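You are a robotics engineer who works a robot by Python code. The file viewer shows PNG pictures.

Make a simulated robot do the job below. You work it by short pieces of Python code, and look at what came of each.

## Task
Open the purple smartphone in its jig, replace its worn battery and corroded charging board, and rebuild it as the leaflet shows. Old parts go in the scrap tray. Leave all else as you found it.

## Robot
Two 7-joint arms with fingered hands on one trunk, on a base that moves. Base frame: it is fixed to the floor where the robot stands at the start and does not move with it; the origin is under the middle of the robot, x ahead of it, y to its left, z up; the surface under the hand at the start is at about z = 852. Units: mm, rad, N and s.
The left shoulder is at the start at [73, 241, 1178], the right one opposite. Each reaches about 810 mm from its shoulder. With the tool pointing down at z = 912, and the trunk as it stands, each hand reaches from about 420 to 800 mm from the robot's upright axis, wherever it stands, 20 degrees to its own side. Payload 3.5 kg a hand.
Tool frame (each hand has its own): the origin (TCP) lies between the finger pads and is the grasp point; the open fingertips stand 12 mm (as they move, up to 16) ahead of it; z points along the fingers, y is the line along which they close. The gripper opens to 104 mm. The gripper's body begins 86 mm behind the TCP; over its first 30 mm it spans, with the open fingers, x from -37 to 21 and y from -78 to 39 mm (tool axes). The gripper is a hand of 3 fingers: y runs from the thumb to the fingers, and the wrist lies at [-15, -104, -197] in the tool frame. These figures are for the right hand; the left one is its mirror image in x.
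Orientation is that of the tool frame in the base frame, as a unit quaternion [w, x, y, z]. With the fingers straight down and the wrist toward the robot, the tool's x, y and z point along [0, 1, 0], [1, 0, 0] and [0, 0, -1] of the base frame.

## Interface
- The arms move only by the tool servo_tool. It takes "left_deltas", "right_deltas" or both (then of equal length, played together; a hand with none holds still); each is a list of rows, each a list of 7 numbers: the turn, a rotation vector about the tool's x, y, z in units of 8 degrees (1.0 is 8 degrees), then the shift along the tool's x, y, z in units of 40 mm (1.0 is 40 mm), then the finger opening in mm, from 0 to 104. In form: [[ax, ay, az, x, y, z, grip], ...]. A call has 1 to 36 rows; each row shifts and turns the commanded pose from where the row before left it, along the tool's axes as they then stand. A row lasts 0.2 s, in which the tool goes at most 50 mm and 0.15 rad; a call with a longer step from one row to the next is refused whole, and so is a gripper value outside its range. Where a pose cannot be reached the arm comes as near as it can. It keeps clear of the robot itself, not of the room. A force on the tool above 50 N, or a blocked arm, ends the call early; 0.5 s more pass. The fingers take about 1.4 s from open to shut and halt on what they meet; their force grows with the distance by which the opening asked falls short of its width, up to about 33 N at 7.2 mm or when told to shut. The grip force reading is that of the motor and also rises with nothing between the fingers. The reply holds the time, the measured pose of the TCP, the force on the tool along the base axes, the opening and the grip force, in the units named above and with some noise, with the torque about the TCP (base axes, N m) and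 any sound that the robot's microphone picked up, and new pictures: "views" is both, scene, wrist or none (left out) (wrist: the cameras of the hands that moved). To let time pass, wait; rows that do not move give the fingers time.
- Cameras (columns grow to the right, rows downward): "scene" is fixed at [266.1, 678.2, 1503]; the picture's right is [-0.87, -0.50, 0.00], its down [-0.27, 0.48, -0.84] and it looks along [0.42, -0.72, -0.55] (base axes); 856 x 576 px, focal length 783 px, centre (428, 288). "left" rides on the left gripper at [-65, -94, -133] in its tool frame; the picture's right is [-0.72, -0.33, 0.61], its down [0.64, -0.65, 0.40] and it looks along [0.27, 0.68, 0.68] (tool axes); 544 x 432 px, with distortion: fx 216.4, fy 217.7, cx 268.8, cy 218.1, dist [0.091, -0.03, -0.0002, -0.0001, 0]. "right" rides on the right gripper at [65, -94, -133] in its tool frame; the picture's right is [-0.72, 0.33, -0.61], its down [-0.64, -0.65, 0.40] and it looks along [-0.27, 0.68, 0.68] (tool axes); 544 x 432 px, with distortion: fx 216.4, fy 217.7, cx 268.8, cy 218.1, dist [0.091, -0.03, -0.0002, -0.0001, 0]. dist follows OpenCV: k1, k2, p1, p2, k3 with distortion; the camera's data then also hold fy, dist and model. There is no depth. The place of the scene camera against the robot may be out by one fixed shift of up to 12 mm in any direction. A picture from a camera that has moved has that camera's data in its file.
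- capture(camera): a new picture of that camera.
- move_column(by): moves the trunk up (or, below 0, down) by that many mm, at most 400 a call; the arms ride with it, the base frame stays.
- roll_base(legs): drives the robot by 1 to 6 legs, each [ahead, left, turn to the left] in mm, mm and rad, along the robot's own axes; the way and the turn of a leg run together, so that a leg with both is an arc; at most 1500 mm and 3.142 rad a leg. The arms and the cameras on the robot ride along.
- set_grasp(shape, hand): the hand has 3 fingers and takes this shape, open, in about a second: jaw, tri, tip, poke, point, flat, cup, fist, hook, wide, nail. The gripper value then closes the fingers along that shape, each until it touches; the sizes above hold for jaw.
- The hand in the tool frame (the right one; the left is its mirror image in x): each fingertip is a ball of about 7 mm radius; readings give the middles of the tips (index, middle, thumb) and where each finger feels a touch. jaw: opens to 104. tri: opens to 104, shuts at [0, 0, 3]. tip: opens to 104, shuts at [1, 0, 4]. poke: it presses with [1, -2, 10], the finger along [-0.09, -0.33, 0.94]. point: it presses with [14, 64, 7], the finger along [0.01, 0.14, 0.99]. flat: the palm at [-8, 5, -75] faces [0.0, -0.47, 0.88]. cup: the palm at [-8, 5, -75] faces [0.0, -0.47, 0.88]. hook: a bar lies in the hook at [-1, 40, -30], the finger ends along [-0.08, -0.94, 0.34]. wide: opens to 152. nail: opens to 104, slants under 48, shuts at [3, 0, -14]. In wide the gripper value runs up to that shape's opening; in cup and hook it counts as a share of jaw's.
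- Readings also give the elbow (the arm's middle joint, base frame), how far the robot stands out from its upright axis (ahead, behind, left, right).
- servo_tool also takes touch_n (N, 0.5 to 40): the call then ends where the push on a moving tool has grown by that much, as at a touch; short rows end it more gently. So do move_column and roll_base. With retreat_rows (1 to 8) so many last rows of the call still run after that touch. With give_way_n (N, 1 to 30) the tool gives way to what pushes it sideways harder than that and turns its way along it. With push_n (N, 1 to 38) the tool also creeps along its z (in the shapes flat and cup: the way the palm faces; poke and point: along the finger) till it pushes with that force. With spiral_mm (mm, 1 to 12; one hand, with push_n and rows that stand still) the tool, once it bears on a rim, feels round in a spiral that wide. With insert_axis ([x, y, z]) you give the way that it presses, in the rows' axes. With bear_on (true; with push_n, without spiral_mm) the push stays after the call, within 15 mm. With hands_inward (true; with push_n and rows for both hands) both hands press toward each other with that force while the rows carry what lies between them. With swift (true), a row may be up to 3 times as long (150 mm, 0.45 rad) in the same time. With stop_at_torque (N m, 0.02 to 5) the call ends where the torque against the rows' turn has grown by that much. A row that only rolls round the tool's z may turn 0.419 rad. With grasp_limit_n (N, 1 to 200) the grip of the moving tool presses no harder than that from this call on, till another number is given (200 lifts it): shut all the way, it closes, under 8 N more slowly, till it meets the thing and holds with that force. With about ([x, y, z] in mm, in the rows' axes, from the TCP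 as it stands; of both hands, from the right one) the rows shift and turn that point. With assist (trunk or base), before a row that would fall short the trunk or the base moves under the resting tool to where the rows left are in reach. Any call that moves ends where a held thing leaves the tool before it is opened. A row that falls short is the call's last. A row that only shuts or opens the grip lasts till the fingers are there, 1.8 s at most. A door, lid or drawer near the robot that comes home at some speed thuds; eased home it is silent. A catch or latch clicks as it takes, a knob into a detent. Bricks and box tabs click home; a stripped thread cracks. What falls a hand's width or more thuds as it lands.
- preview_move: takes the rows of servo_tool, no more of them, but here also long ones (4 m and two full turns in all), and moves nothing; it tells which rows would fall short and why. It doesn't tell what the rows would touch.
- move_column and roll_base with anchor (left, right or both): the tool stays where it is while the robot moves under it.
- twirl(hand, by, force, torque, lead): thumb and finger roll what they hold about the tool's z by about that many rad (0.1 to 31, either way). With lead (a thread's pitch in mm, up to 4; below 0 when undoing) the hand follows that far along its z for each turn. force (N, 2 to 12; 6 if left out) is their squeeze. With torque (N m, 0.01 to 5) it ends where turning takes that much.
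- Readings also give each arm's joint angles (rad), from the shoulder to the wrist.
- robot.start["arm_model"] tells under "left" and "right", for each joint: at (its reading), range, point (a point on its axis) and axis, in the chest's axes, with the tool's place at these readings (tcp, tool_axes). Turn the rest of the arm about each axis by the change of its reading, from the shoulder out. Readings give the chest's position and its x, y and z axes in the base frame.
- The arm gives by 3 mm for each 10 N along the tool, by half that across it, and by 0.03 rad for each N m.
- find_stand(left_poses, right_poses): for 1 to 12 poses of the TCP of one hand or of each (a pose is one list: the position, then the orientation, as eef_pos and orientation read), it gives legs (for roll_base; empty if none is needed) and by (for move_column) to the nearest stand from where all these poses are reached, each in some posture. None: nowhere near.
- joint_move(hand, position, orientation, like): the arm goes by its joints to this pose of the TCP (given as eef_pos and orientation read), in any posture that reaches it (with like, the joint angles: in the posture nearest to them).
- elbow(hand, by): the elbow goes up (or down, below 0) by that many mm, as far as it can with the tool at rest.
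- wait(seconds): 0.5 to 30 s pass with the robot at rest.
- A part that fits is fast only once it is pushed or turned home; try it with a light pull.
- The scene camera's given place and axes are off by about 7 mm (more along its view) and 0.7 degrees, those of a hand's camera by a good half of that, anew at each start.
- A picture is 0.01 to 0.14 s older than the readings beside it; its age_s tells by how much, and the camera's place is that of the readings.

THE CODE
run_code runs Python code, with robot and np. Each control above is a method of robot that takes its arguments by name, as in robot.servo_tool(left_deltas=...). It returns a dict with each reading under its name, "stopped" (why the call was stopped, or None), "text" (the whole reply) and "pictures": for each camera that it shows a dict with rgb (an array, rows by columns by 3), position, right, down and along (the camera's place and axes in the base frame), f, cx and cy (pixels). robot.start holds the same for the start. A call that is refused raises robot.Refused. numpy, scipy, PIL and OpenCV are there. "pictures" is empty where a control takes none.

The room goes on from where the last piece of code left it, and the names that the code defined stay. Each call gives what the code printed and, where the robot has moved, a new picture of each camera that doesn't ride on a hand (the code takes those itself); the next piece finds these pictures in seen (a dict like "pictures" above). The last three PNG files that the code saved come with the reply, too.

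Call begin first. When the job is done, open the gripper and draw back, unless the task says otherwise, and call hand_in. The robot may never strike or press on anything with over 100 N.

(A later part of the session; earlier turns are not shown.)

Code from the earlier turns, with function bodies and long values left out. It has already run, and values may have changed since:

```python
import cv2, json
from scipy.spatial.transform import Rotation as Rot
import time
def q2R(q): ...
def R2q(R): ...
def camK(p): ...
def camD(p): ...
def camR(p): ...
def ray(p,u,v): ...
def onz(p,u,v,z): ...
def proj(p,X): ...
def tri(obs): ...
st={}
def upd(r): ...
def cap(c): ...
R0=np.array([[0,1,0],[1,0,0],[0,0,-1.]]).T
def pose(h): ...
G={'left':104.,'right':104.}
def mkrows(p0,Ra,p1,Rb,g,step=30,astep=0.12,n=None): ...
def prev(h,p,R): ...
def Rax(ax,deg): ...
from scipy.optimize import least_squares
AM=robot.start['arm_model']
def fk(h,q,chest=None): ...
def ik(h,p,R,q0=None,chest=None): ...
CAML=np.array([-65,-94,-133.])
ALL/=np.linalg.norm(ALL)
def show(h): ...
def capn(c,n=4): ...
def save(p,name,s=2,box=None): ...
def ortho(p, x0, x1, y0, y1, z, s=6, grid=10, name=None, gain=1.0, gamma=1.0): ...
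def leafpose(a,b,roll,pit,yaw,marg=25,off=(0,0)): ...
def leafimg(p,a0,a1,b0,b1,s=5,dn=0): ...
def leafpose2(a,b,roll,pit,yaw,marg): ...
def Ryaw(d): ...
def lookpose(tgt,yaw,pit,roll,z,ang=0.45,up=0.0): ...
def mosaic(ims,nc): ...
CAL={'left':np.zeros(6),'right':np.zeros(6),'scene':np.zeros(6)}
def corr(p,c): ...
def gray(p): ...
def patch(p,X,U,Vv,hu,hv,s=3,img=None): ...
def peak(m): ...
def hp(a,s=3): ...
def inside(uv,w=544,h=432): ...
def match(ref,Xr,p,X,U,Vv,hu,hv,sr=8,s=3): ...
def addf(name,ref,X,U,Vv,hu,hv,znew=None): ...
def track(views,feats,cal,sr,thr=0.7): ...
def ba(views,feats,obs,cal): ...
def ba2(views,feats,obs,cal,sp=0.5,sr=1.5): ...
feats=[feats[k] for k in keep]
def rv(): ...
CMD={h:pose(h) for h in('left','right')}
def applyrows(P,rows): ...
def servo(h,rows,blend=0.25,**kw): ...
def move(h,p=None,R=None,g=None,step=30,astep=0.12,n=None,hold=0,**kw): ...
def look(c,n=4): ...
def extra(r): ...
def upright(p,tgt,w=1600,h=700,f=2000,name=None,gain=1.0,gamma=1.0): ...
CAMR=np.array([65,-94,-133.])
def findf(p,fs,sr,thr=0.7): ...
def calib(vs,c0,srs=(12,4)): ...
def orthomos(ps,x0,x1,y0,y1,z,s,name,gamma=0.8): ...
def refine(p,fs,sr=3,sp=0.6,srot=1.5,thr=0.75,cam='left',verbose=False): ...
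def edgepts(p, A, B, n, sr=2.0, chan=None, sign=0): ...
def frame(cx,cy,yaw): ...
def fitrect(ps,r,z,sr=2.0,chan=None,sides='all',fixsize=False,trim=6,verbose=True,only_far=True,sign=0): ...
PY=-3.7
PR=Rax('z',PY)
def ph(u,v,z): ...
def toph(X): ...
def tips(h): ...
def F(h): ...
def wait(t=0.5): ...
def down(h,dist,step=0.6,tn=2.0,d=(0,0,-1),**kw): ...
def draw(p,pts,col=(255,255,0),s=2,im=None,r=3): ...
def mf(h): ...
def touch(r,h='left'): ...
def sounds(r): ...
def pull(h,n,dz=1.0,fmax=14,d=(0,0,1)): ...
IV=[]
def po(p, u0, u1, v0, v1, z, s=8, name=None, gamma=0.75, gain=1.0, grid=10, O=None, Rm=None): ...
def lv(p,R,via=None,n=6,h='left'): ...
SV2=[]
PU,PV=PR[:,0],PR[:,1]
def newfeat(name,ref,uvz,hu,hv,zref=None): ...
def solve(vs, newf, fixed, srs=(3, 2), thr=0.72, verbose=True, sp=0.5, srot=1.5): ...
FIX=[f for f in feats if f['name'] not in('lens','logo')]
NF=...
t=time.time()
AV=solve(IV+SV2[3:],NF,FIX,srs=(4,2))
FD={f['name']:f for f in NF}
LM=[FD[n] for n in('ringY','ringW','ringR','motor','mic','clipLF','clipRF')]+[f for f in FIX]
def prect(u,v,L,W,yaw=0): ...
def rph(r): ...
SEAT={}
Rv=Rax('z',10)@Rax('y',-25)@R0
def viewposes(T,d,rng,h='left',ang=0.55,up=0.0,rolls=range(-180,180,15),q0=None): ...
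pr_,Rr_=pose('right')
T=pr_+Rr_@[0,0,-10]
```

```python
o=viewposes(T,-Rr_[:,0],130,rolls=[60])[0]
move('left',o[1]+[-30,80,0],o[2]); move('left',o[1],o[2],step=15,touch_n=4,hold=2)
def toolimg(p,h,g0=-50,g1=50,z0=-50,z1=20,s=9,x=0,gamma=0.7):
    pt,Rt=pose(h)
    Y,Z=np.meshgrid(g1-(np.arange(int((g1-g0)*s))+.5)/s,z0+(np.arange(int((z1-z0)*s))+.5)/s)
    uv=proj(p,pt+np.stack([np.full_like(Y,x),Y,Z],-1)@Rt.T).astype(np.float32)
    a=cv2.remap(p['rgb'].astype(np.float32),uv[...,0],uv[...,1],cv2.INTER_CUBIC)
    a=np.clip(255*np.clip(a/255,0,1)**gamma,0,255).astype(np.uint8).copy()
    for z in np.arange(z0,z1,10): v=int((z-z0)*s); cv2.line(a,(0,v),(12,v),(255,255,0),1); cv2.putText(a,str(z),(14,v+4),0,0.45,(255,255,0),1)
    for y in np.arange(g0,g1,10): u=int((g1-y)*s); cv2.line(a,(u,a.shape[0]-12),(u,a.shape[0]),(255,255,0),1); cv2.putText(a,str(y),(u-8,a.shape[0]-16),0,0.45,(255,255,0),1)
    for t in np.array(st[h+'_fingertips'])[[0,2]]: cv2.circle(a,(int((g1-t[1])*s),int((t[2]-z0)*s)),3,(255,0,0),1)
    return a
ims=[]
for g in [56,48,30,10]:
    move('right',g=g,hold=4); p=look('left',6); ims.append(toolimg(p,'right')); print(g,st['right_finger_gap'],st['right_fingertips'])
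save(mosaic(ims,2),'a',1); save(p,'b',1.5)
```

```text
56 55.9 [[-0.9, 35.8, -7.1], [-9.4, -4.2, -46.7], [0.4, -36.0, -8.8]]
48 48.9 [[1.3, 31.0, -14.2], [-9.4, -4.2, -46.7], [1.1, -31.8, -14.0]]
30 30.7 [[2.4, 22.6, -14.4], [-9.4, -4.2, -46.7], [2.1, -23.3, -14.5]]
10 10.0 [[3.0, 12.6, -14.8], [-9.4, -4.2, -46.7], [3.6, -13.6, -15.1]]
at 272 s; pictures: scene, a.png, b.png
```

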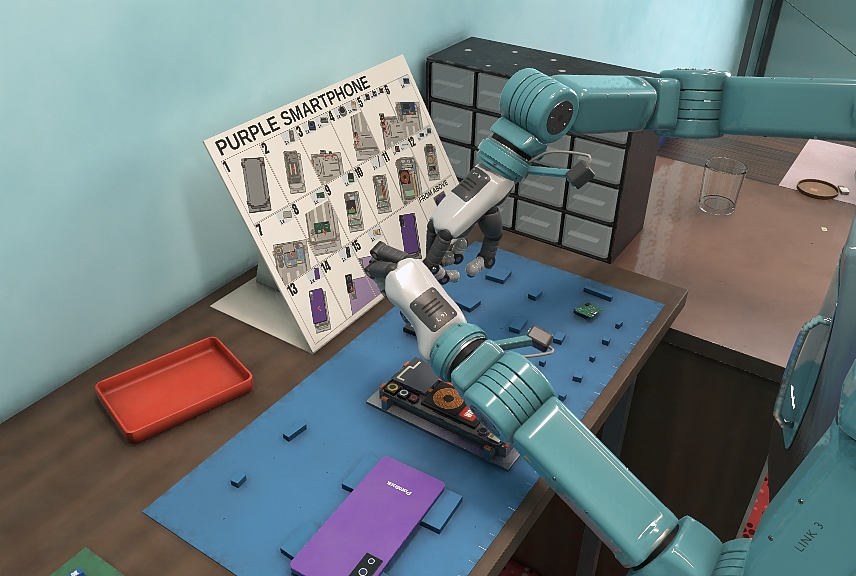

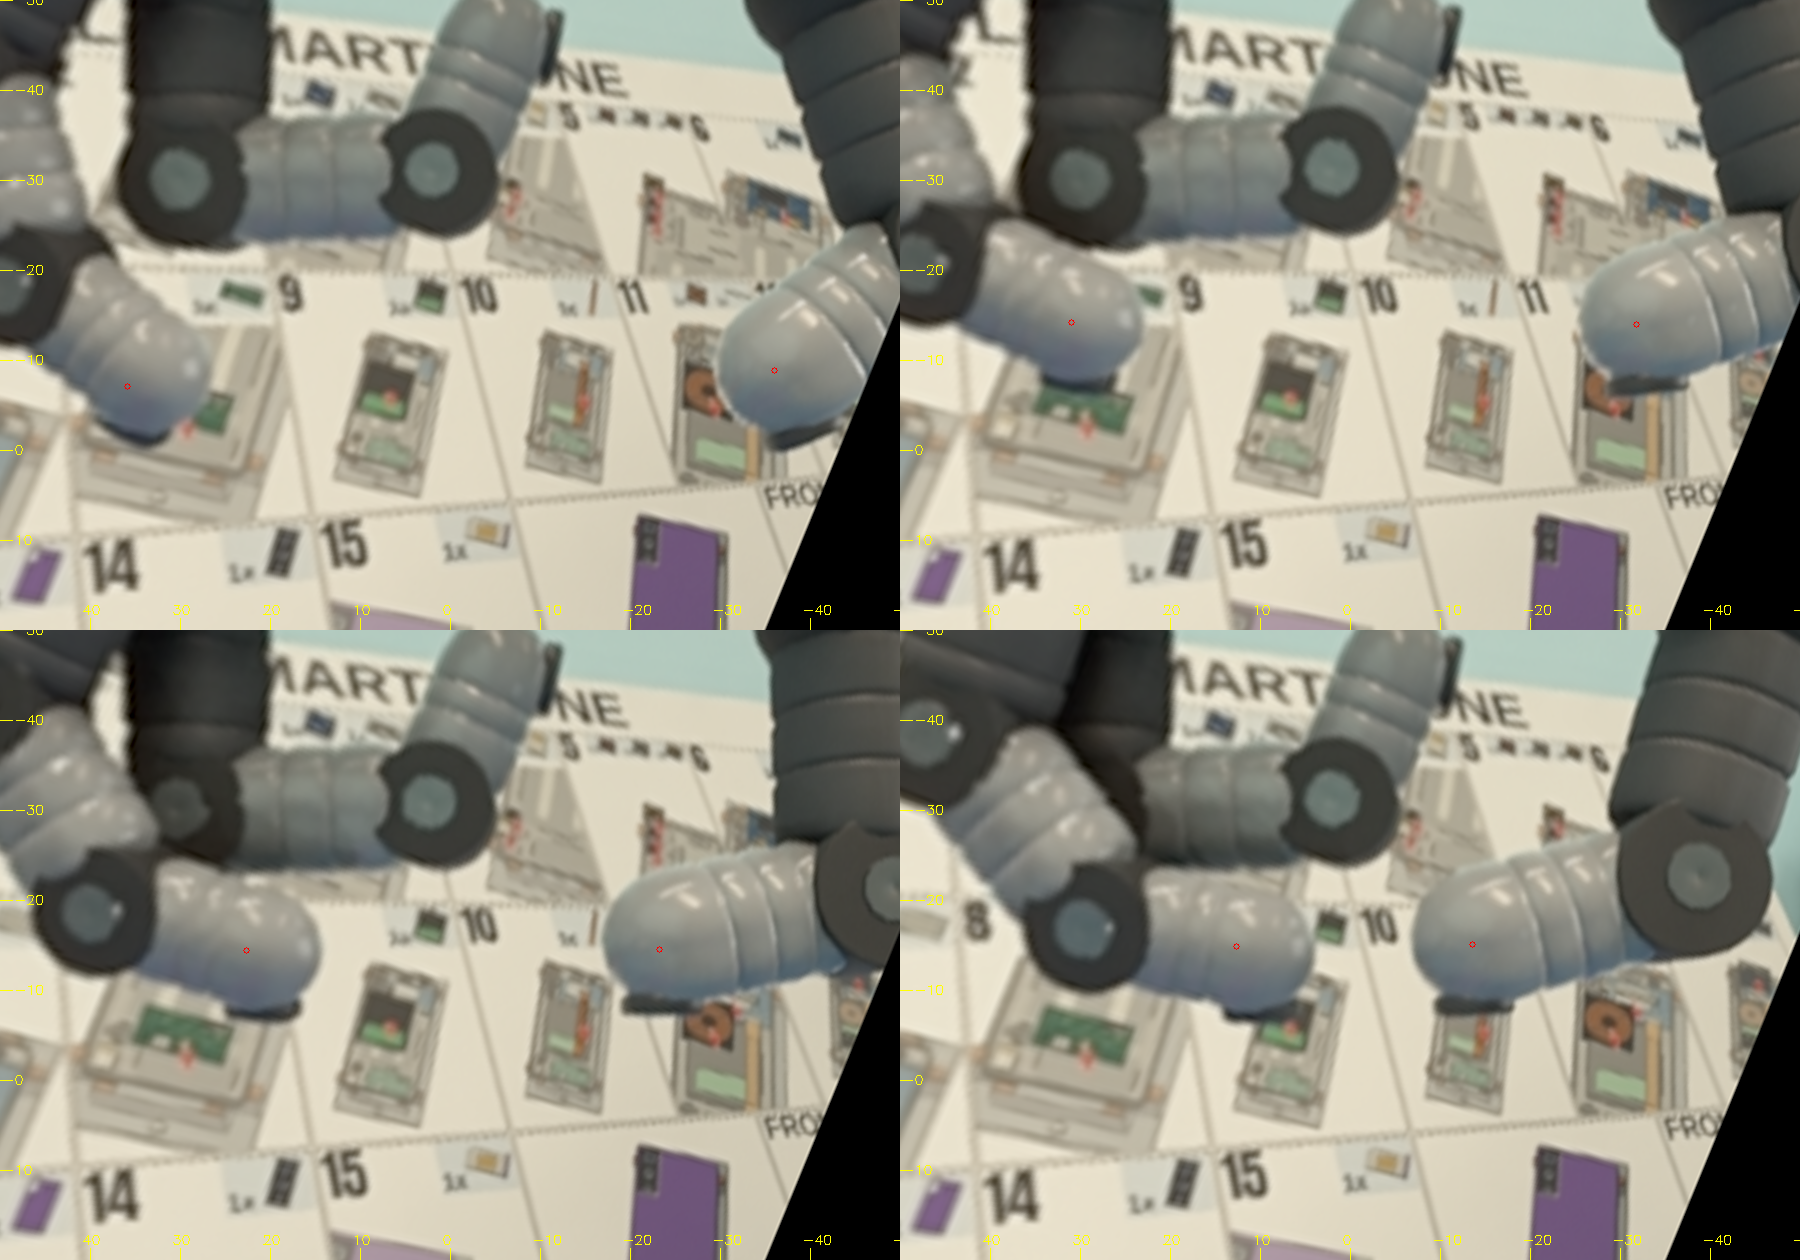

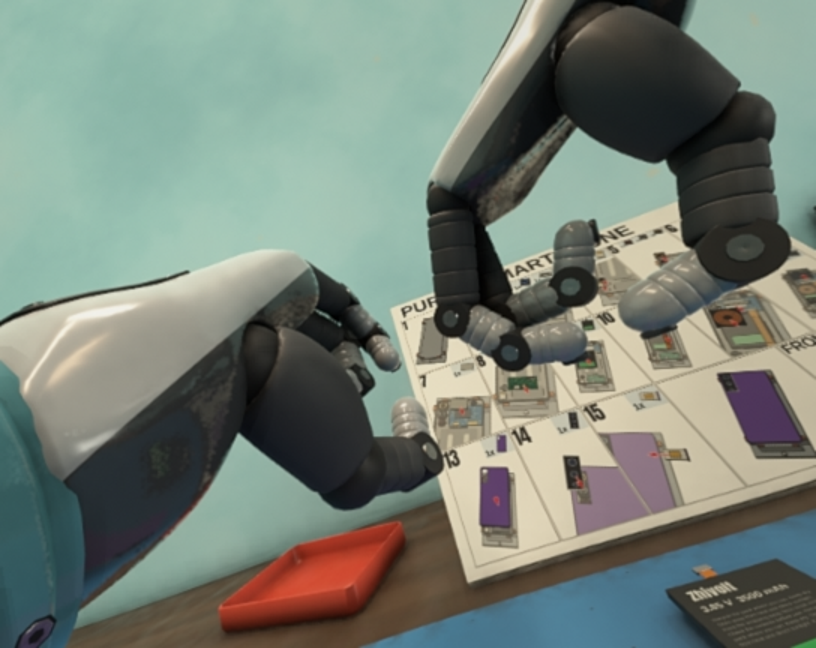

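```python
move('left',CMD['left'][0]+[-30,90,0]); move('left',[660,200,950],Ryaw(0))
move('right',[560,-180,1020],Ryaw(40))
for g in [48,40,24,12]:
    move('left',[680,200,875],Ryaw(0),g=g,hold=3); move('left',[680,200,852],step=6,hold=1)
    r=down('left',10,step=0.5,tn=1.5); r=move('left',hold=3)
    print(g,st['left_finger_gap'],pose('left')[0],st['left_fingertips'],touch(r),mf('left'))
    r=move('left',CMD['left'][0]-[0,0,1.5],step=0.5,hold=3,blend=0)
    print('   ',st['left_finger_gap'],pose('left')[0],st['left_fingertips'],touch(r),mf('left'))
    move('left',[680,200,870],step=8)
```

```text
STOPPED: stopped in row 8 (left hand): the force on the tool changed by as much as was asked; the commanded pose now lies on the row's line, as far along as the tool got
48 48.8 [678.4 199.3 849. ] [[-1.4, 30.4, -14.3], [9.6, -4.1, -47.2], [-0.4, -31.8, -14.3]] left_touch: [[-0.9, 41.2, -11.1], -, -] [-0.34  0.12 -0.01]
    48.6 [678.5 199.3 848.3] [[-1.4, 30.4, -14.3], [9.6, -4.1, -47.2], [-0.4, -31.8, -14.3]] left_touch: [[-0.5, 40.6, -10.5], -, -] [-0.25  0.05  1.98]
STOPPED: stopped in row 11 (left hand): the force on the tool changed by as much as was asked; the commanded pose now lies on the row's line, as far along as the tool got
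40 40.4 [679.2 201.3 847.9] [[-1.4, 27.0, -13.8], [9.4, -3.7, -47.0], [-0.7, -28.6, -15.2]] None [ 0.02 -0.42  0.39]
    40.4 [681.2 201.  848.3] [[-1.4, 27.0, -13.8], [9.4, -3.7, -47.0], [-0.7, -28.6, -15.2]] left_touch: [[-0.5, 38.5, -12.1], -, [0.4, -52.1, -12.0]] [-1.14  0.54  2.1 ]
STOPPED: stopped in row 12 (left hand): the force on the tool changed by as much as was asked; the commanded pose now lies on the row's line, as far along as the tool got
24 23.1 [680.3 199.4 849.5] [[-3.3, 18.5, -13.6], [9.4, -3.7, -47.0], [-1.6, -19.4, -15.3]] None [-0.56  0.2   0.48]
    23.7 [680.8 199.2 846.8] [[-1.4, 18.9, -13.6], [9.4, -3.7, -47.0], [-1.6, -19.4, -15.3]] left_touch: [[-1.9, 39.0, -15.4], -, -] [-0.79  0.38  2.55]
STOPPED: stopped in row 17 (left hand): the force on the tool changed by as much as was asked; the commanded pose now lies on the row's line, as far along as the tool got
12 12.6 [681.2 199.5 845.3] [[-3.5, 13.5, -13.7], [9.2, -3.8, -47.0], [-2.7, -14.4, -15.4]] left_touch: [[-6.2, 12.4, -7.5], -, -] [-0.28  0.    0.69]
    12.7 [681.2 199.5 845.1] [[-3.5, 13.5, -13.7], [9.2, -3.8, -47.0], [-2.7, -14.4, -15.4]] left_touch: [[-6.3, 14.1, -6.7], -, -] [0.36 0.09 2.  ]
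at 312 s; pictures: scene
```

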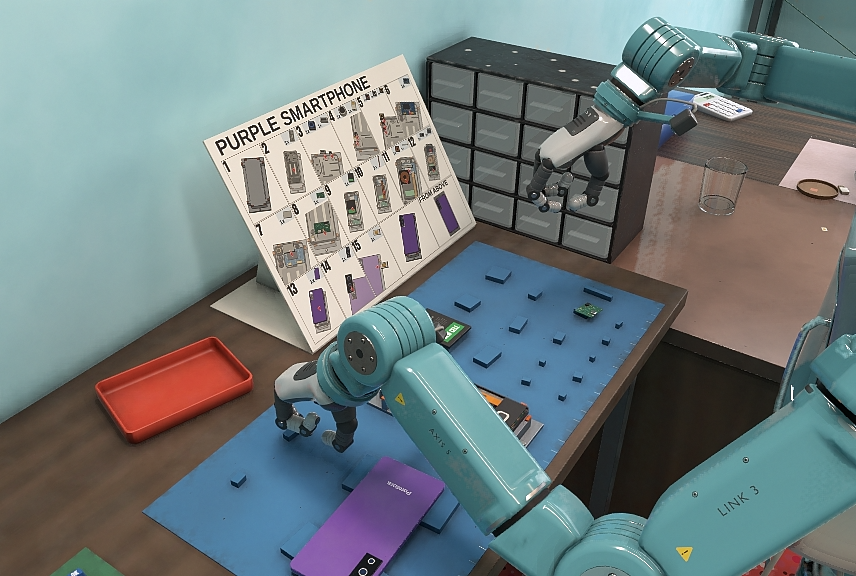

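```python
move('left',[680,200,900],step=15)
for g in [48,42,24]:
    move('left',[696,150,880],Ryaw(-90),g=g,hold=3); move('left',[696,150,851],step=6,hold=1)
    r=down('left',10,step=0.5,tn=1.5); r=move('left',hold=3)
    print(g,st['left_finger_gap'],pose('left')[0],st['left_fingertips'],touch(r),mf('left'))
    r=move('left',CMD['left'][0]-[0,0,2],step=0.5,hold=3,blend=0)
    print('   ',st['left_finger_gap'],pose('left')[0],st['left_fingertips'],touch(r),mf('left'))
    r=move('left',CMD['left'][0]-[0,0,1],step=0.5,hold=3,blend=0)
    print('   ',st['left_finger_gap'],pose('left')[0],st['left_fingertips'],touch(r),mf('left'))
    move('left',[696,150,870],step=8)
move('left',[696,150,930],step=15)
```

```text
STOPPED: stopped in row 15 (left hand): the force on the tool changed by as much as was asked; the commanded pose now lies on the row's line, as far along as the tool got
48 48.2 [695.2 149.4 846.8] [[-0.6, 31.2, -13.4], [9.2, -3.8, -47.0], [-1.1, -32.2, -14.4]] None [-0.17  0.07  0.22]
    48.0 [695.2 149.4 846.5] [[-0.6, 31.2, -13.4], [9.2, -3.8, -47.0], [-1.1, -32.2, -14.4]] left_touch: [[-4.4, 27.7, -6.2], -, [1.7, -26.9, -6.6]] [-0.13  0.13  3.36]
    47.9 [694.9 149.4 846.4] [[-1.6, 32.6, -14.1], [9.2, -3.8, -47.0], [-1.1, -32.2, -14.4]] left_touch: [[-3.8, 29.2, -7.1], -, [2.8, -26.7, -6.3]] [0.37 0.94 6.2 ]
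STOPPED: stopped in row 14 (left hand): the force on the tool changed by as much as was asked; the commanded pose now lies on the row's line, as far along as the tool got
42 42.2 [697.2 150.4 844.8] [[-0.1, 27.5, -13.8], [9.2, -3.8, -47.0], [-0.7, -28.5, -14.7]] left_touch: [[-5.0, 25.0, -8.0], -, -] [ 0.33 -0.09  0.73]
    42.0 [695.7 150.1 844.9] [[-0.1, 27.5, -13.8], [9.2, -3.8, -47.0], [-0.7, -28.5, -14.7]] left_touch: [[-4.7, 24.5, -6.8], -, -] [1.01 0.79 3.77]
    42.4 [696.2 151.7 845.5] [[-0.1, 27.5, -13.8], [9.2, -3.8, -47.0], [-0.7, -28.5, -14.7]] left_touch: [[-5.6, 24.4, -7.1], -, -] [-1.91  0.64  6.15]
STOPPED: stopped in row 16 (left hand): the force on the tool changed by as much as was asked; the commanded pose now lies on the row's line, as far along as the tool got
24 24.3 [694.5 150.6 845.5] [[-2.4, 18.6, -14.2], [9.1, -4.1, -46.5], [-1.4, -20.3, -14.9]] left_touch: [[-6.3, 15.2, -6.9], -, -] [0.   0.01 1.39]
    24.3 [694.5 150.2 845.5] [[-2.4, 18.6, -14.2], [9.1, -4.1, -46.5], [-1.4, -20.3, -14.9]] left_touch: [[-6.6, 15.2, -7.2], -, [-2.5, -19.9, -7.9]] [-0.06  0.49  3.96]
    24.2 [694.5 150.1 845.8] [[-2.4, 18.6, -14.2], [9.1, -4.1, -46.5], [-1.4, -20.3, -14.9]] left_touch: [[-6.5, 14.4, -7.3], -, -] [ 0.52 -0.39  3.8 ]
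at 349 s; pictures: scene
```

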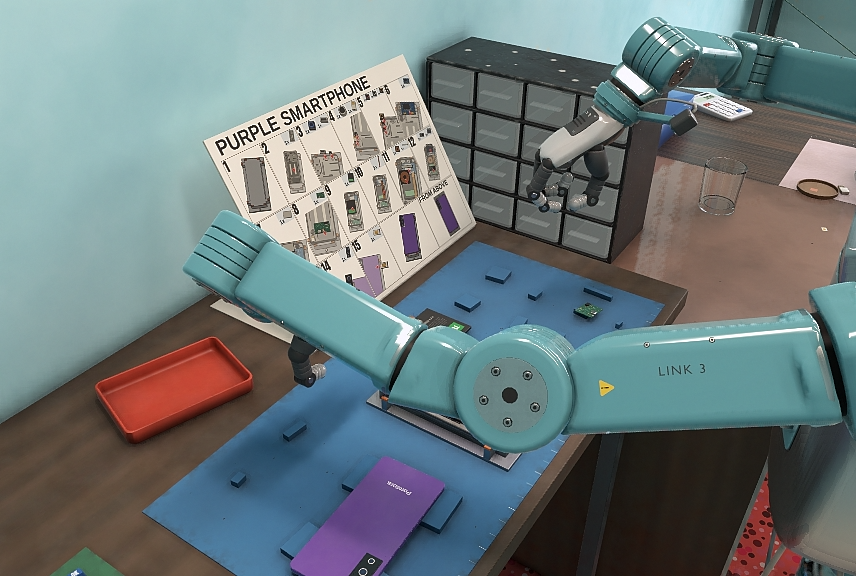

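```python
def obsopts(T,az,el,rng,h='right',ang=0.5,up=0.0):
    d=PR@np.array([np.cos(np.radians(az))*np.cos(np.radians(el)),np.sin(np.radians(az))*np.cos(np.radians(el)),-np.sin(np.radians(el))])
    os_=viewposes(T,d,rng,h,ang,up,rolls=range(-180,180,10))
    return os_
for az,el,rng in [(90,12,170),(75,14,170)]:
    for o in obsopts(ph(55,-20,882),az,el,rng):
        print(az,o[0],o[1],'z',o[2][:,2],'y',o[2][:,1],np.round(o[3:5],2),o[5],'cam',o[1]+o[2]@CAMR)
```

```text
90 -90 [646.9    5.47 802.94] z [-0.39  0.89 -0.23] y [ 0.91  0.34 -0.24] [0.28 1.69] [ 627.63 -210.28  858.99] cam [ 622.96 -125.25  917.34]
90 100 [633.22  41.85 969.55] z [ 0.51  0.83 -0.22] y [-0.81  0.55  0.21] [0.62 2.04] [ 622.38 -178.66 1005.75] cam [ 622.96 -125.25  917.34]
90 110 [648.09  40.63 968.36] z [ 0.49  0.82 -0.3 ] y [-0.74  0.57  0.35] [0.58 2.08] [ 635.36 -179.84 1004.14] cam [ 622.96 -125.25  917.34]
90 120 [662.49  38.91 964.67] z [ 0.47  0.8  -0.37] y [-0.65  0.59  0.47] [0.54 2.12] [ 647.83 -181.46 1000.34] cam [ 622.96 -125.25  917.34]
90 130 [675.98  36.74 958.56] z [ 0.43  0.79 -0.44] y [-0.54  0.61  0.58] [0.5  2.17] [ 659.4  -183.46  994.47] cam [ 622.96 -125.25  917.34]
90 140 [688.16  34.18 950.24] z [ 0.37  0.78 -0.5 ] y [-0.41  0.62  0.67] [0.44 2.22] [ 669.73 -185.79  986.71] cam [ 622.96 -125.25  917.34]
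90 150 [698.65  31.31 939.96] z [ 0.31  0.78 -0.55] y [-0.27  0.62  0.73] [0.37 2.28] [ 678.47 -188.37  977.29] cam [ 622.96 -125.25  917.34]
90 160 [707.13  28.22 928.02] z [ 0.25  0.77 -0.59] y [-0.12  0.62  0.77] [0.19 2.41] [ 684.45 -191.25  966.87] cam [ 622.96 -125.25  917.34]
75 -180 [709.91  -1.76 889.43] z [ 0.22  0.72 -0.65] y [0.47 0.51 0.72] [0.59 1.74] [ 630.22 -204.64  939.88] cam [ 580.81 -115.55  923.13]
75 -170 [708.07  -4.96 874.93] z [ 0.15  0.75 -0.64] y [0.6  0.45 0.66] [0.58 1.74] [ 628.06 -207.25  927.19] cam [ 580.81 -115.55  923.13]
75 -160 [703.82  -7.24 860.76] z [ 0.08  0.78 -0.62] y [0.72 0.39 0.58] [0.57 1.72] [ 623.79 -209.05  914.89] cam [ 580.81 -115.55  923.13]
75 -150 [697.27  -8.55 847.37] z [ 0.02  0.81 -0.59] y [0.82 0.33 0.48] [0.57 1.71] [ 617.55 -209.97  903.37] cam [ 580.81 -115.55  923.13]
75 -140 [688.62  -8.84 835.15] z [-0.04  0.84 -0.54] y [0.9  0.27 0.36] [0.57 1.68] [ 609.53 -209.99  892.96] cam [ 580.81 -115.55  923.13]
75 -130 [678.15  -8.11 824.48] z [-0.08  0.87 -0.48] y [0.95 0.21 0.22] [0.58 1.65] [ 599.97 -209.12  883.99] cam [ 580.81 -115.55  923.13]
75 -120 [666.16  -6.36 815.69] z [-0.12  0.9  -0.42] y [0.98 0.17 0.07] [0.45 1.13] [ 589.17 -207.38  876.66] cam [ 580.81 -115.55  923.13]
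75 -110 [653.03  -3.67 809.03] z [-0.14  0.93 -0.35] y [ 0.99  0.12 -0.08] [0.61 1.58] [ 577.43 -204.8   871.4 ] cam [ 580.81 -115.55  923.13]
75 -100 [639.15  -0.11 804.72] z [-0.15  0.95 -0.27] y [ 0.97  0.09 -0.23] [0.62 1.54] [ 565.14 -201.49  868.16] cam [ 580.81 -115.55  923.13]
75 90 [631.81  45.72 969.39] z [ 0.7   0.67 -0.24] y [-0.65  0.74  0.16] [0.7  1.55] [ 565.08 -163.23 1013.39] cam [ 580.81 -115.55  923.13]
75 100 [645.92  40.76 968.7 ] z [ 0.69  0.65 -0.31] y [-0.58  0.76  0.3 ] [0.69 1.58] [ 577.38 -167.71 1012.21] cam [ 580.81 -115.55  923.13]
75 110 [659.49  35.33 965.5 ] z [ 0.66  0.65 -0.38] y [-0.49  0.76  0.43] [0.68 1.62] [ 589.11 -172.57 1008.85] cam [ 580.81 -115.55  923.13]
75 120 [672.12  29.58 959.89] z [ 0.62  0.64 -0.45] y [-0.38  0.75  0.54] [0.67 1.65] [ 599.93 -177.66 1003.4 ] cam [ 580.81 -115.55  923.13]
75 130 [683.42  23.68 952.03] z [ 0.57  0.64 -0.51] y [-0.25  0.73  0.63] [0.66 1.67] [ 609.5  -182.84  996.03] cam [ 580.81 -115.55  923.13]
75 140 [693.04  17.83 942.18] z [ 0.51  0.65 -0.56] y [-0.12  0.7   0.7 ] [0.65 1.7 ] [ 617.53 -187.94  986.97] cam [ 580.81 -115.55  923.13]
75 150 [700.7   12.2  930.62] z [ 0.44  0.66 -0.61] y [0.03 0.67 0.75] [0.63 1.72] [ 623.77 -192.82  976.49] cam [ 580.81 -115.55  923.13]
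75 160 [706.17   6.95 917.71] z [ 0.37  0.68 -0.64] y [0.18 0.62 0.76] [0.61 1.73] [ 628.05 -197.32  964.91] cam [ 580.81 -115.55  923.13]
75 170 [709.27   2.25 903.84] z [ 0.3   0.7  -0.65] y [0.32 0.57 0.76] [0.6  1.74] [ 630.22 -201.3   952.59] cam [ 580.81 -115.55  923.13]
at 349 s; pictures: none, as the robot has not moved
```

```python
RP0=Ryaw(PY); RP90=Ryaw(PY-90)
INPLACE={'ant':['antL','antR'],'spk':['spk'],'coil':['coil'],'flex':['flex'],'bat':['worn']}
def lms(skip=()): return LM+[FD[n] for k,v in INPLACE.items() if k not in skip for n in v]
def truepose(p,h='left'):
    # tool pose implied by the refined camera
    pt,Rt=p['eef']; q=corr(p,CAL[h]); 
    Rc0=camR(q);Rc=camR(p); dR=Rc.T@Rc0
    return p['position']+dR@(pt-q['position']),dR@Rt
def rlook(skip=(),n=4,verbose=True,extra_f=()):
    p=refine(look('left',n),lms(skip)+list(extra_f),sr=3,verbose=verbose); return p
def ttips(p,h='left'):
    pt,Rt=truepose(p,h); return pt+np.array(st[h+'_fingertips'])@Rt.T
move('left',ph(55.6,-17,920),RP0,g=47,hold=2)
move('left',ph(55.6,-17,880),step=8,hold=2); show('left')
p=rlook(); print(toph(truepose(p)[0]),toph(pose('left')[0]),[toph(t) for t in ttips(p)])
upright(p,ph(55,-15,882),w=1400,h=1000,f=2200,name='a',gamma=0.75);
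```

```text
left pos [635.0, 43.0, 879.9] q [0.005, 0.731, 0.682, -0.001] F [-0.9, 0.3, 0.1] M [0.02, -0.03, 0.02] gap 46.7 gf 0.1 tips [[-0.5, 29.4, -14.1], [9.1, -4.1, -46.5], [-0.4, -30.7, -14.5]] j [0.654, 0.253, -0.454, 1.89, 0.202, -1.623, 0.456]
['clipRF', 'newcell', 'zhi', '13', '14', 'p13', 'p14', 'p7', 'p8', 'antR', 'flex'] d [ 1.   -0.03  0.2  -0.21  1.07  0.35] rms 0.13418185775569275
[ 56.08 -18.2  879.28] [ 56.15 -17.61 879.9 ] [array([ 85.38, -18.71, 893.58]), array([ 51.7 ,  -8.71, 925.68]), array([ 25.28, -18.36, 893.57])]
at 354 s; pictures: scene, a.png
```

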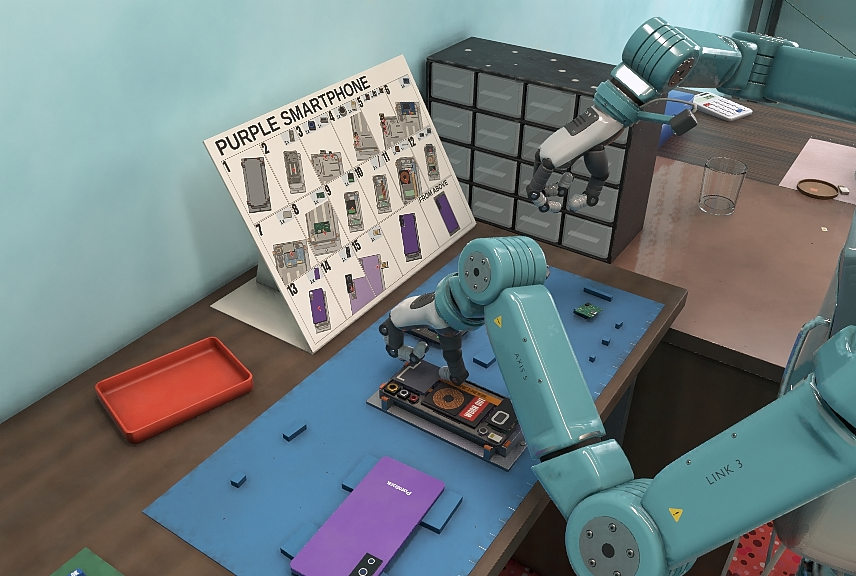

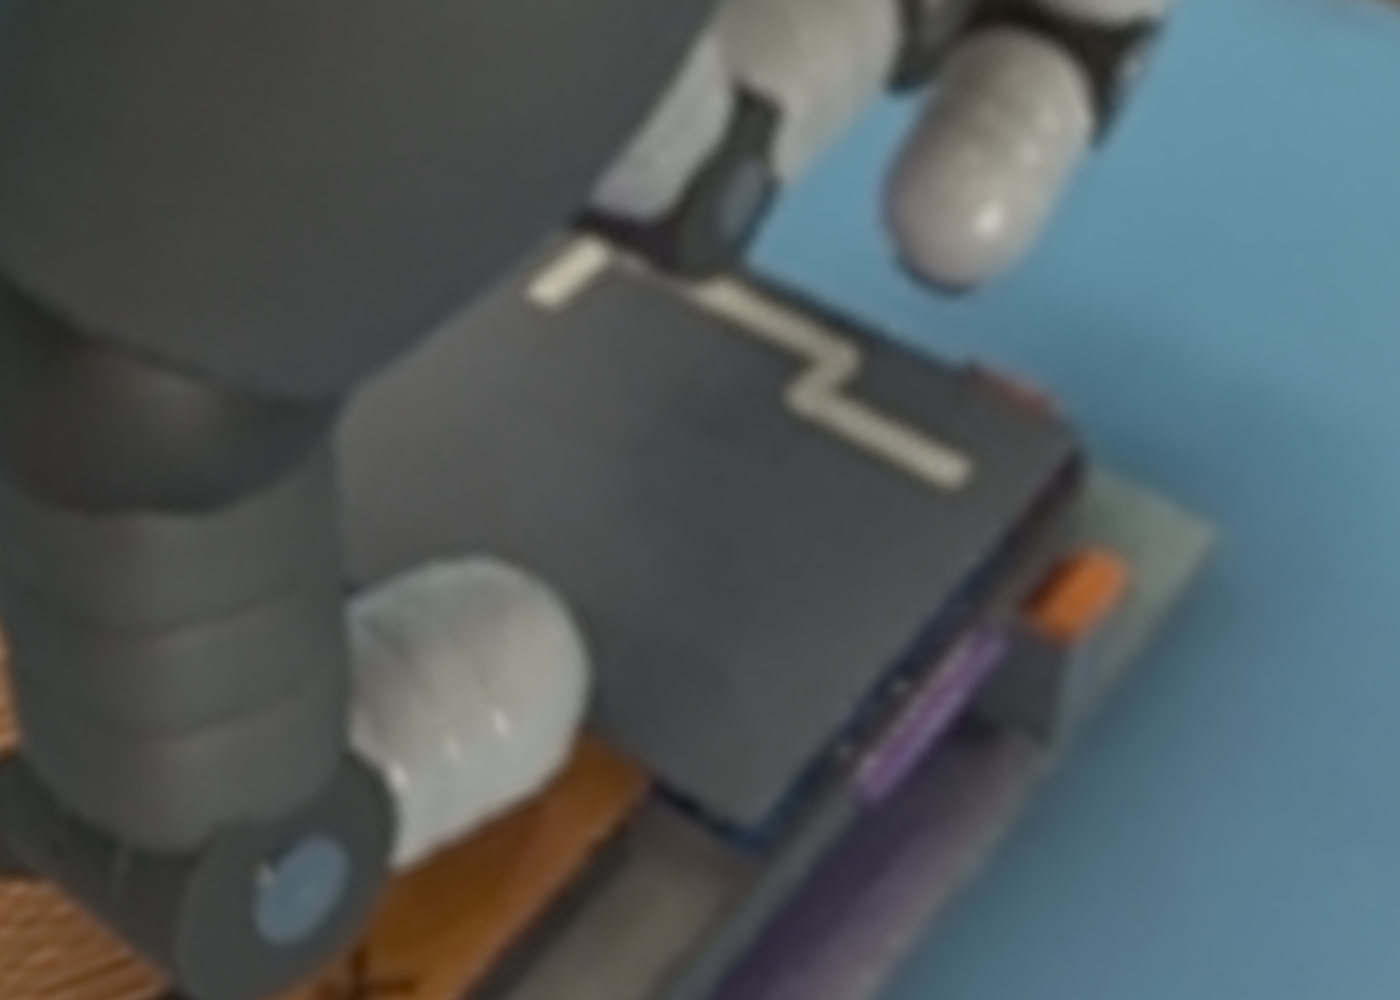

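```python
import re
def tpts(r,h='left'):
    l=touch(r,h)
    if not l: return []
    pt,Rt=pose(h); s_=l.split(':',1)[1].strip()
    s_=re.sub(r'-(?=[,\]])','None',s_)
    v=eval(s_); return [(n,toph(pt+Rt@np.array(x)).round(1),x) for n,x in zip(('idx','mid','thb'),v) if x is not None]
def rep(r,h='left'):
    print(toph(pose(h)[0]),'F',(PR.T@np.array(r.get(h+'_mean force',r[h+'_ft_force']))).round(1),'gap',r[h+'_finger_gap'],'gf',r[h+'_finger_force'],[(n,list(map(float,a))) for n,a,b in tpts(r,h)],sounds(r))
r=down('left',8,step=0.5,tn=1.5); r=move('left',hold=3); rep(r)
r=move('left',CMD['left'][0]-[0,0,1],step=0.5,hold=3,blend=0); rep(r)
p=rlook(); print(toph(truepose(p)[0]),[toph(t) for t in ttips(p)])
upright(p,ph(55,-15,882),w=1400,h=1000,f=2200,name='a',gamma=0.75);
```

```text
STOPPED: stopped in row 15 (left hand): the force on the tool changed by as much as was asked; the commanded pose now lies on the row's line, as far along as the tool got
[ 55.08 -16.58 873.9 ] F [-0.   0.5  0.8] gap 46.2 gf 0.0 [('thb', [29.7, -16.5, 880.3])] []
[ 55.08 -16.58 873.9 ] F [-0.1  0.   0.2] gap 46.1 gf 0.1 [('thb', [29.7, -17.2, 879.9])] []
['clipRF', 'newcell', 'zhi', '13', '14', 'p13', 'p14', 'p7', 'antR', 'flex'] d [ 0.71 -0.97  0.29 -0.31  0.81  0.15] rms 0.13597834930784877
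[ 55.77 -17.58 873.76] [array([ 85.16, -18.13, 887.88]), array([ 51.65,  -8.49, 920.26]), array([ 25.06, -17.93, 888.23])]
at 360 s; pictures: scene, a.png
```

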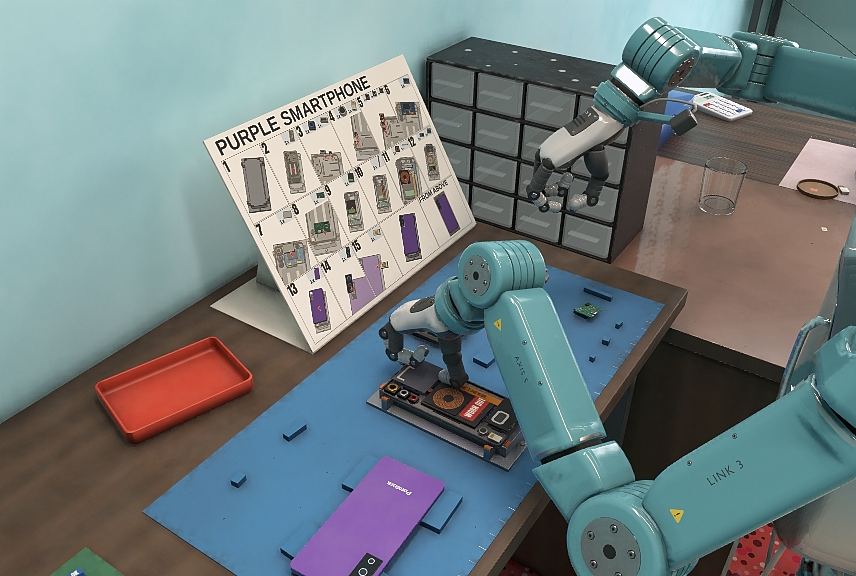

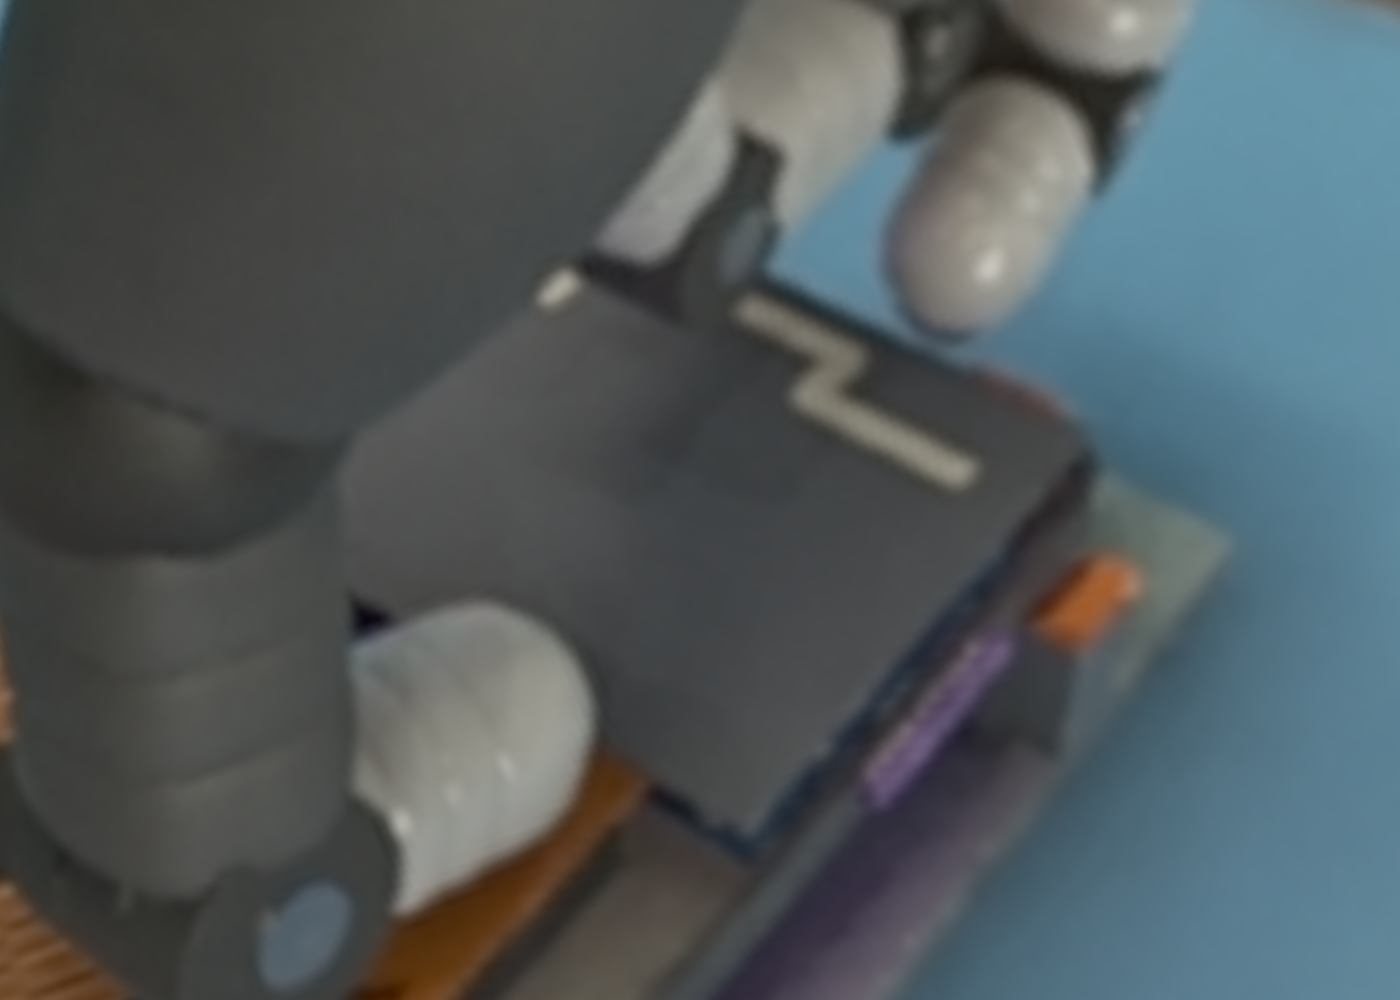

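```python
r=move('left',CMD['left'][0]-[0,0,1],step=0.5,hold=3,blend=0); rep(r)
r=move('left',g=25,hold=4,grasp_limit_n=7,blend=0); rep(r); print(st['left_fingertips'])
r=move('left',hold=4,blend=0); rep(r)
p=rlook(); GR={'ant':(p,truepose(p))}; print(toph(truepose(p)[0]),[toph(t) for t in ttips(p)])
upright(p,ph(55,-15,882),w=1400,h=1000,f=2200,name='a',gamma=0.75);
```

```text
[ 55.12 -17.08 873.6 ] F [-0.2 -0.7  3.6] gap 46.6 gf 0.0 [('thb', [29.1, -16.3, 879.7])] []
[ 55.08 -16.48 873.1 ] F [-0.4  0.3  3.1] gap 42.1 gf 5.2 [('idx', [79.1, -16.5, 882.1]), ('thb', [31.5, -18.3, 880.8])] []
[[-2.6, 27.9, -14.5], [9.1, -3.9, -54.5], [-1.1, -28.8, -14.9]]
[ 55.08 -16.48 873.1 ] F [-0.3  0.7  2.9] gap 42.1 gf 5.2 [('idx', [78.6, -17.1, 882.2]), ('thb', [30.8, -18.1, 881.2])] []
['clipRF', 'newcell', 'zhi', '13', '14', 'p13', 'p14', 'p7', 'antR', 'flex'] d [ 0.21 -0.36 -0.01  1.35  1.23  1.45] rms 0.12247189164800865
[ 55.11 -16.62 873.16] [array([ 82.97, -19.21, 887.74]), array([ 51.04,  -7.54, 927.65]), array([ 26.26, -17.74, 887.97])]
at 363 s; pictures: scene, a.png
```

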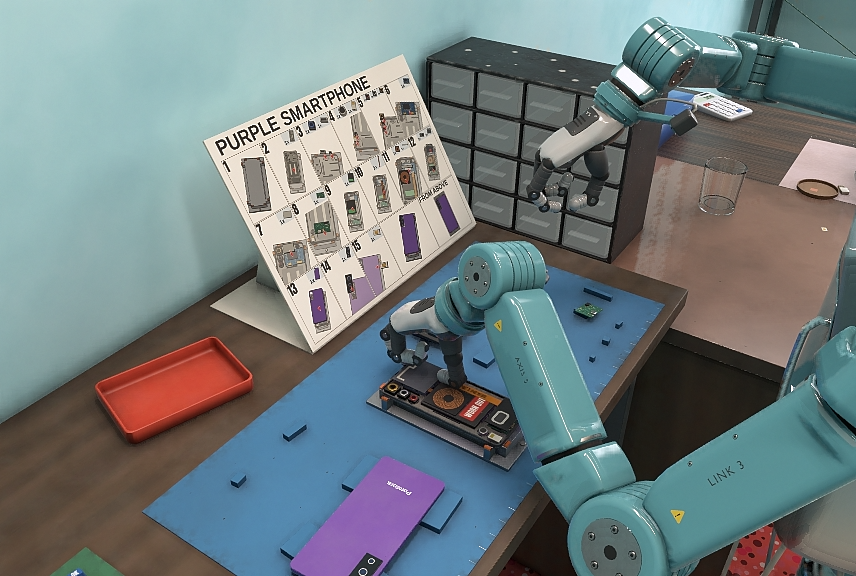

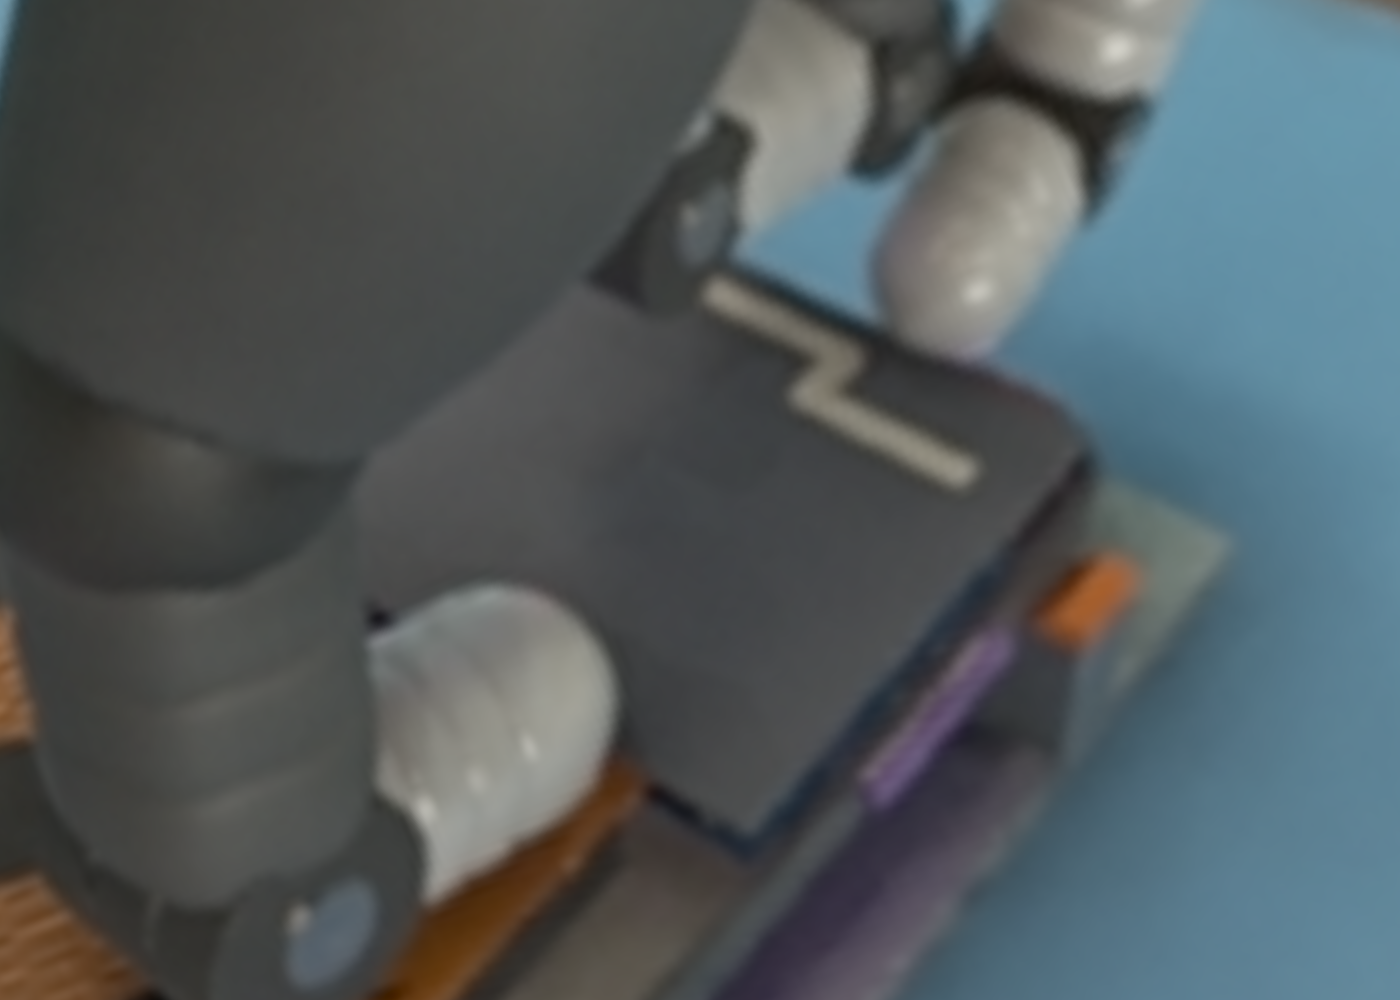

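```python
def pull(h,n,dz=1.0,fmax=8,d=(0,0,1),stop_pop=False):
    for i in range(n):
        r=move(h,CMD[h][0]+np.array(d)*dz,hold=2,blend=0)
        f=np.array(r.get(h+'_mean force',r[h+'_ft_force'])); rep(r,h)
        if np.linalg.norm(f)>fmax or r['stopped'] or (stop_pop and sounds(r)): break
    return r
r=pull('left',10)
p=rlook(skip=['ant']); 
upright(p,ph(55,-15,885),w=1400,h=1000,f=2200,name='a',gamma=0.75);
```

```text
[ 54.97 -16.39 873.3 ] F [-0.1  0.3  0.4] gap 41.8 gf 5.2 [('idx', [78.5, -16.2, 882.3]), ('thb', [30.8, -18.4, 881.2])] []
[ 56.04 -17.42 873.1 ] F [-0.8  1.4 -1.1] gap 40.7 gf 7.1 [('idx', [80.0, -17.7, 880.8]), ('thb', [32.0, -19.3, 879.8])] []
[ 55.73 -17.24 873.5 ] F [ 1.3  1.6 -1.8] gap 40.7 gf 5.0 [('idx', [79.5, -17.0, 880.8]), ('thb', [31.5, -16.3, 879.7])] []
[ 56.41 -16.9  874.3 ] F [ 0.   0.8 -4. ] gap 40.8 gf 4.6 [('idx', [80.6, -16.3, 881.1]), ('thb', [32.8, -15.5, 881.7])] []
STOPPED: stopped in row 3 (left hand): the held thing left the tool; the commanded pose is now the measured one
[ 55.5  -16.85 879.1 ] F [-0.1 -0.2 -1.5] gap 27.7 gf 4.3 [] ['heard: pop']
['clipRF', 'newcell', 'zhi', '13', '14', 'p13', 'p14', 'p7', 'coil', 'flex'] d [-0.63  0.41 -0.55 -0.17  0.84 -0.33] rms 0.1218808078479877
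at 368 s; pictures: scene, a.png
```

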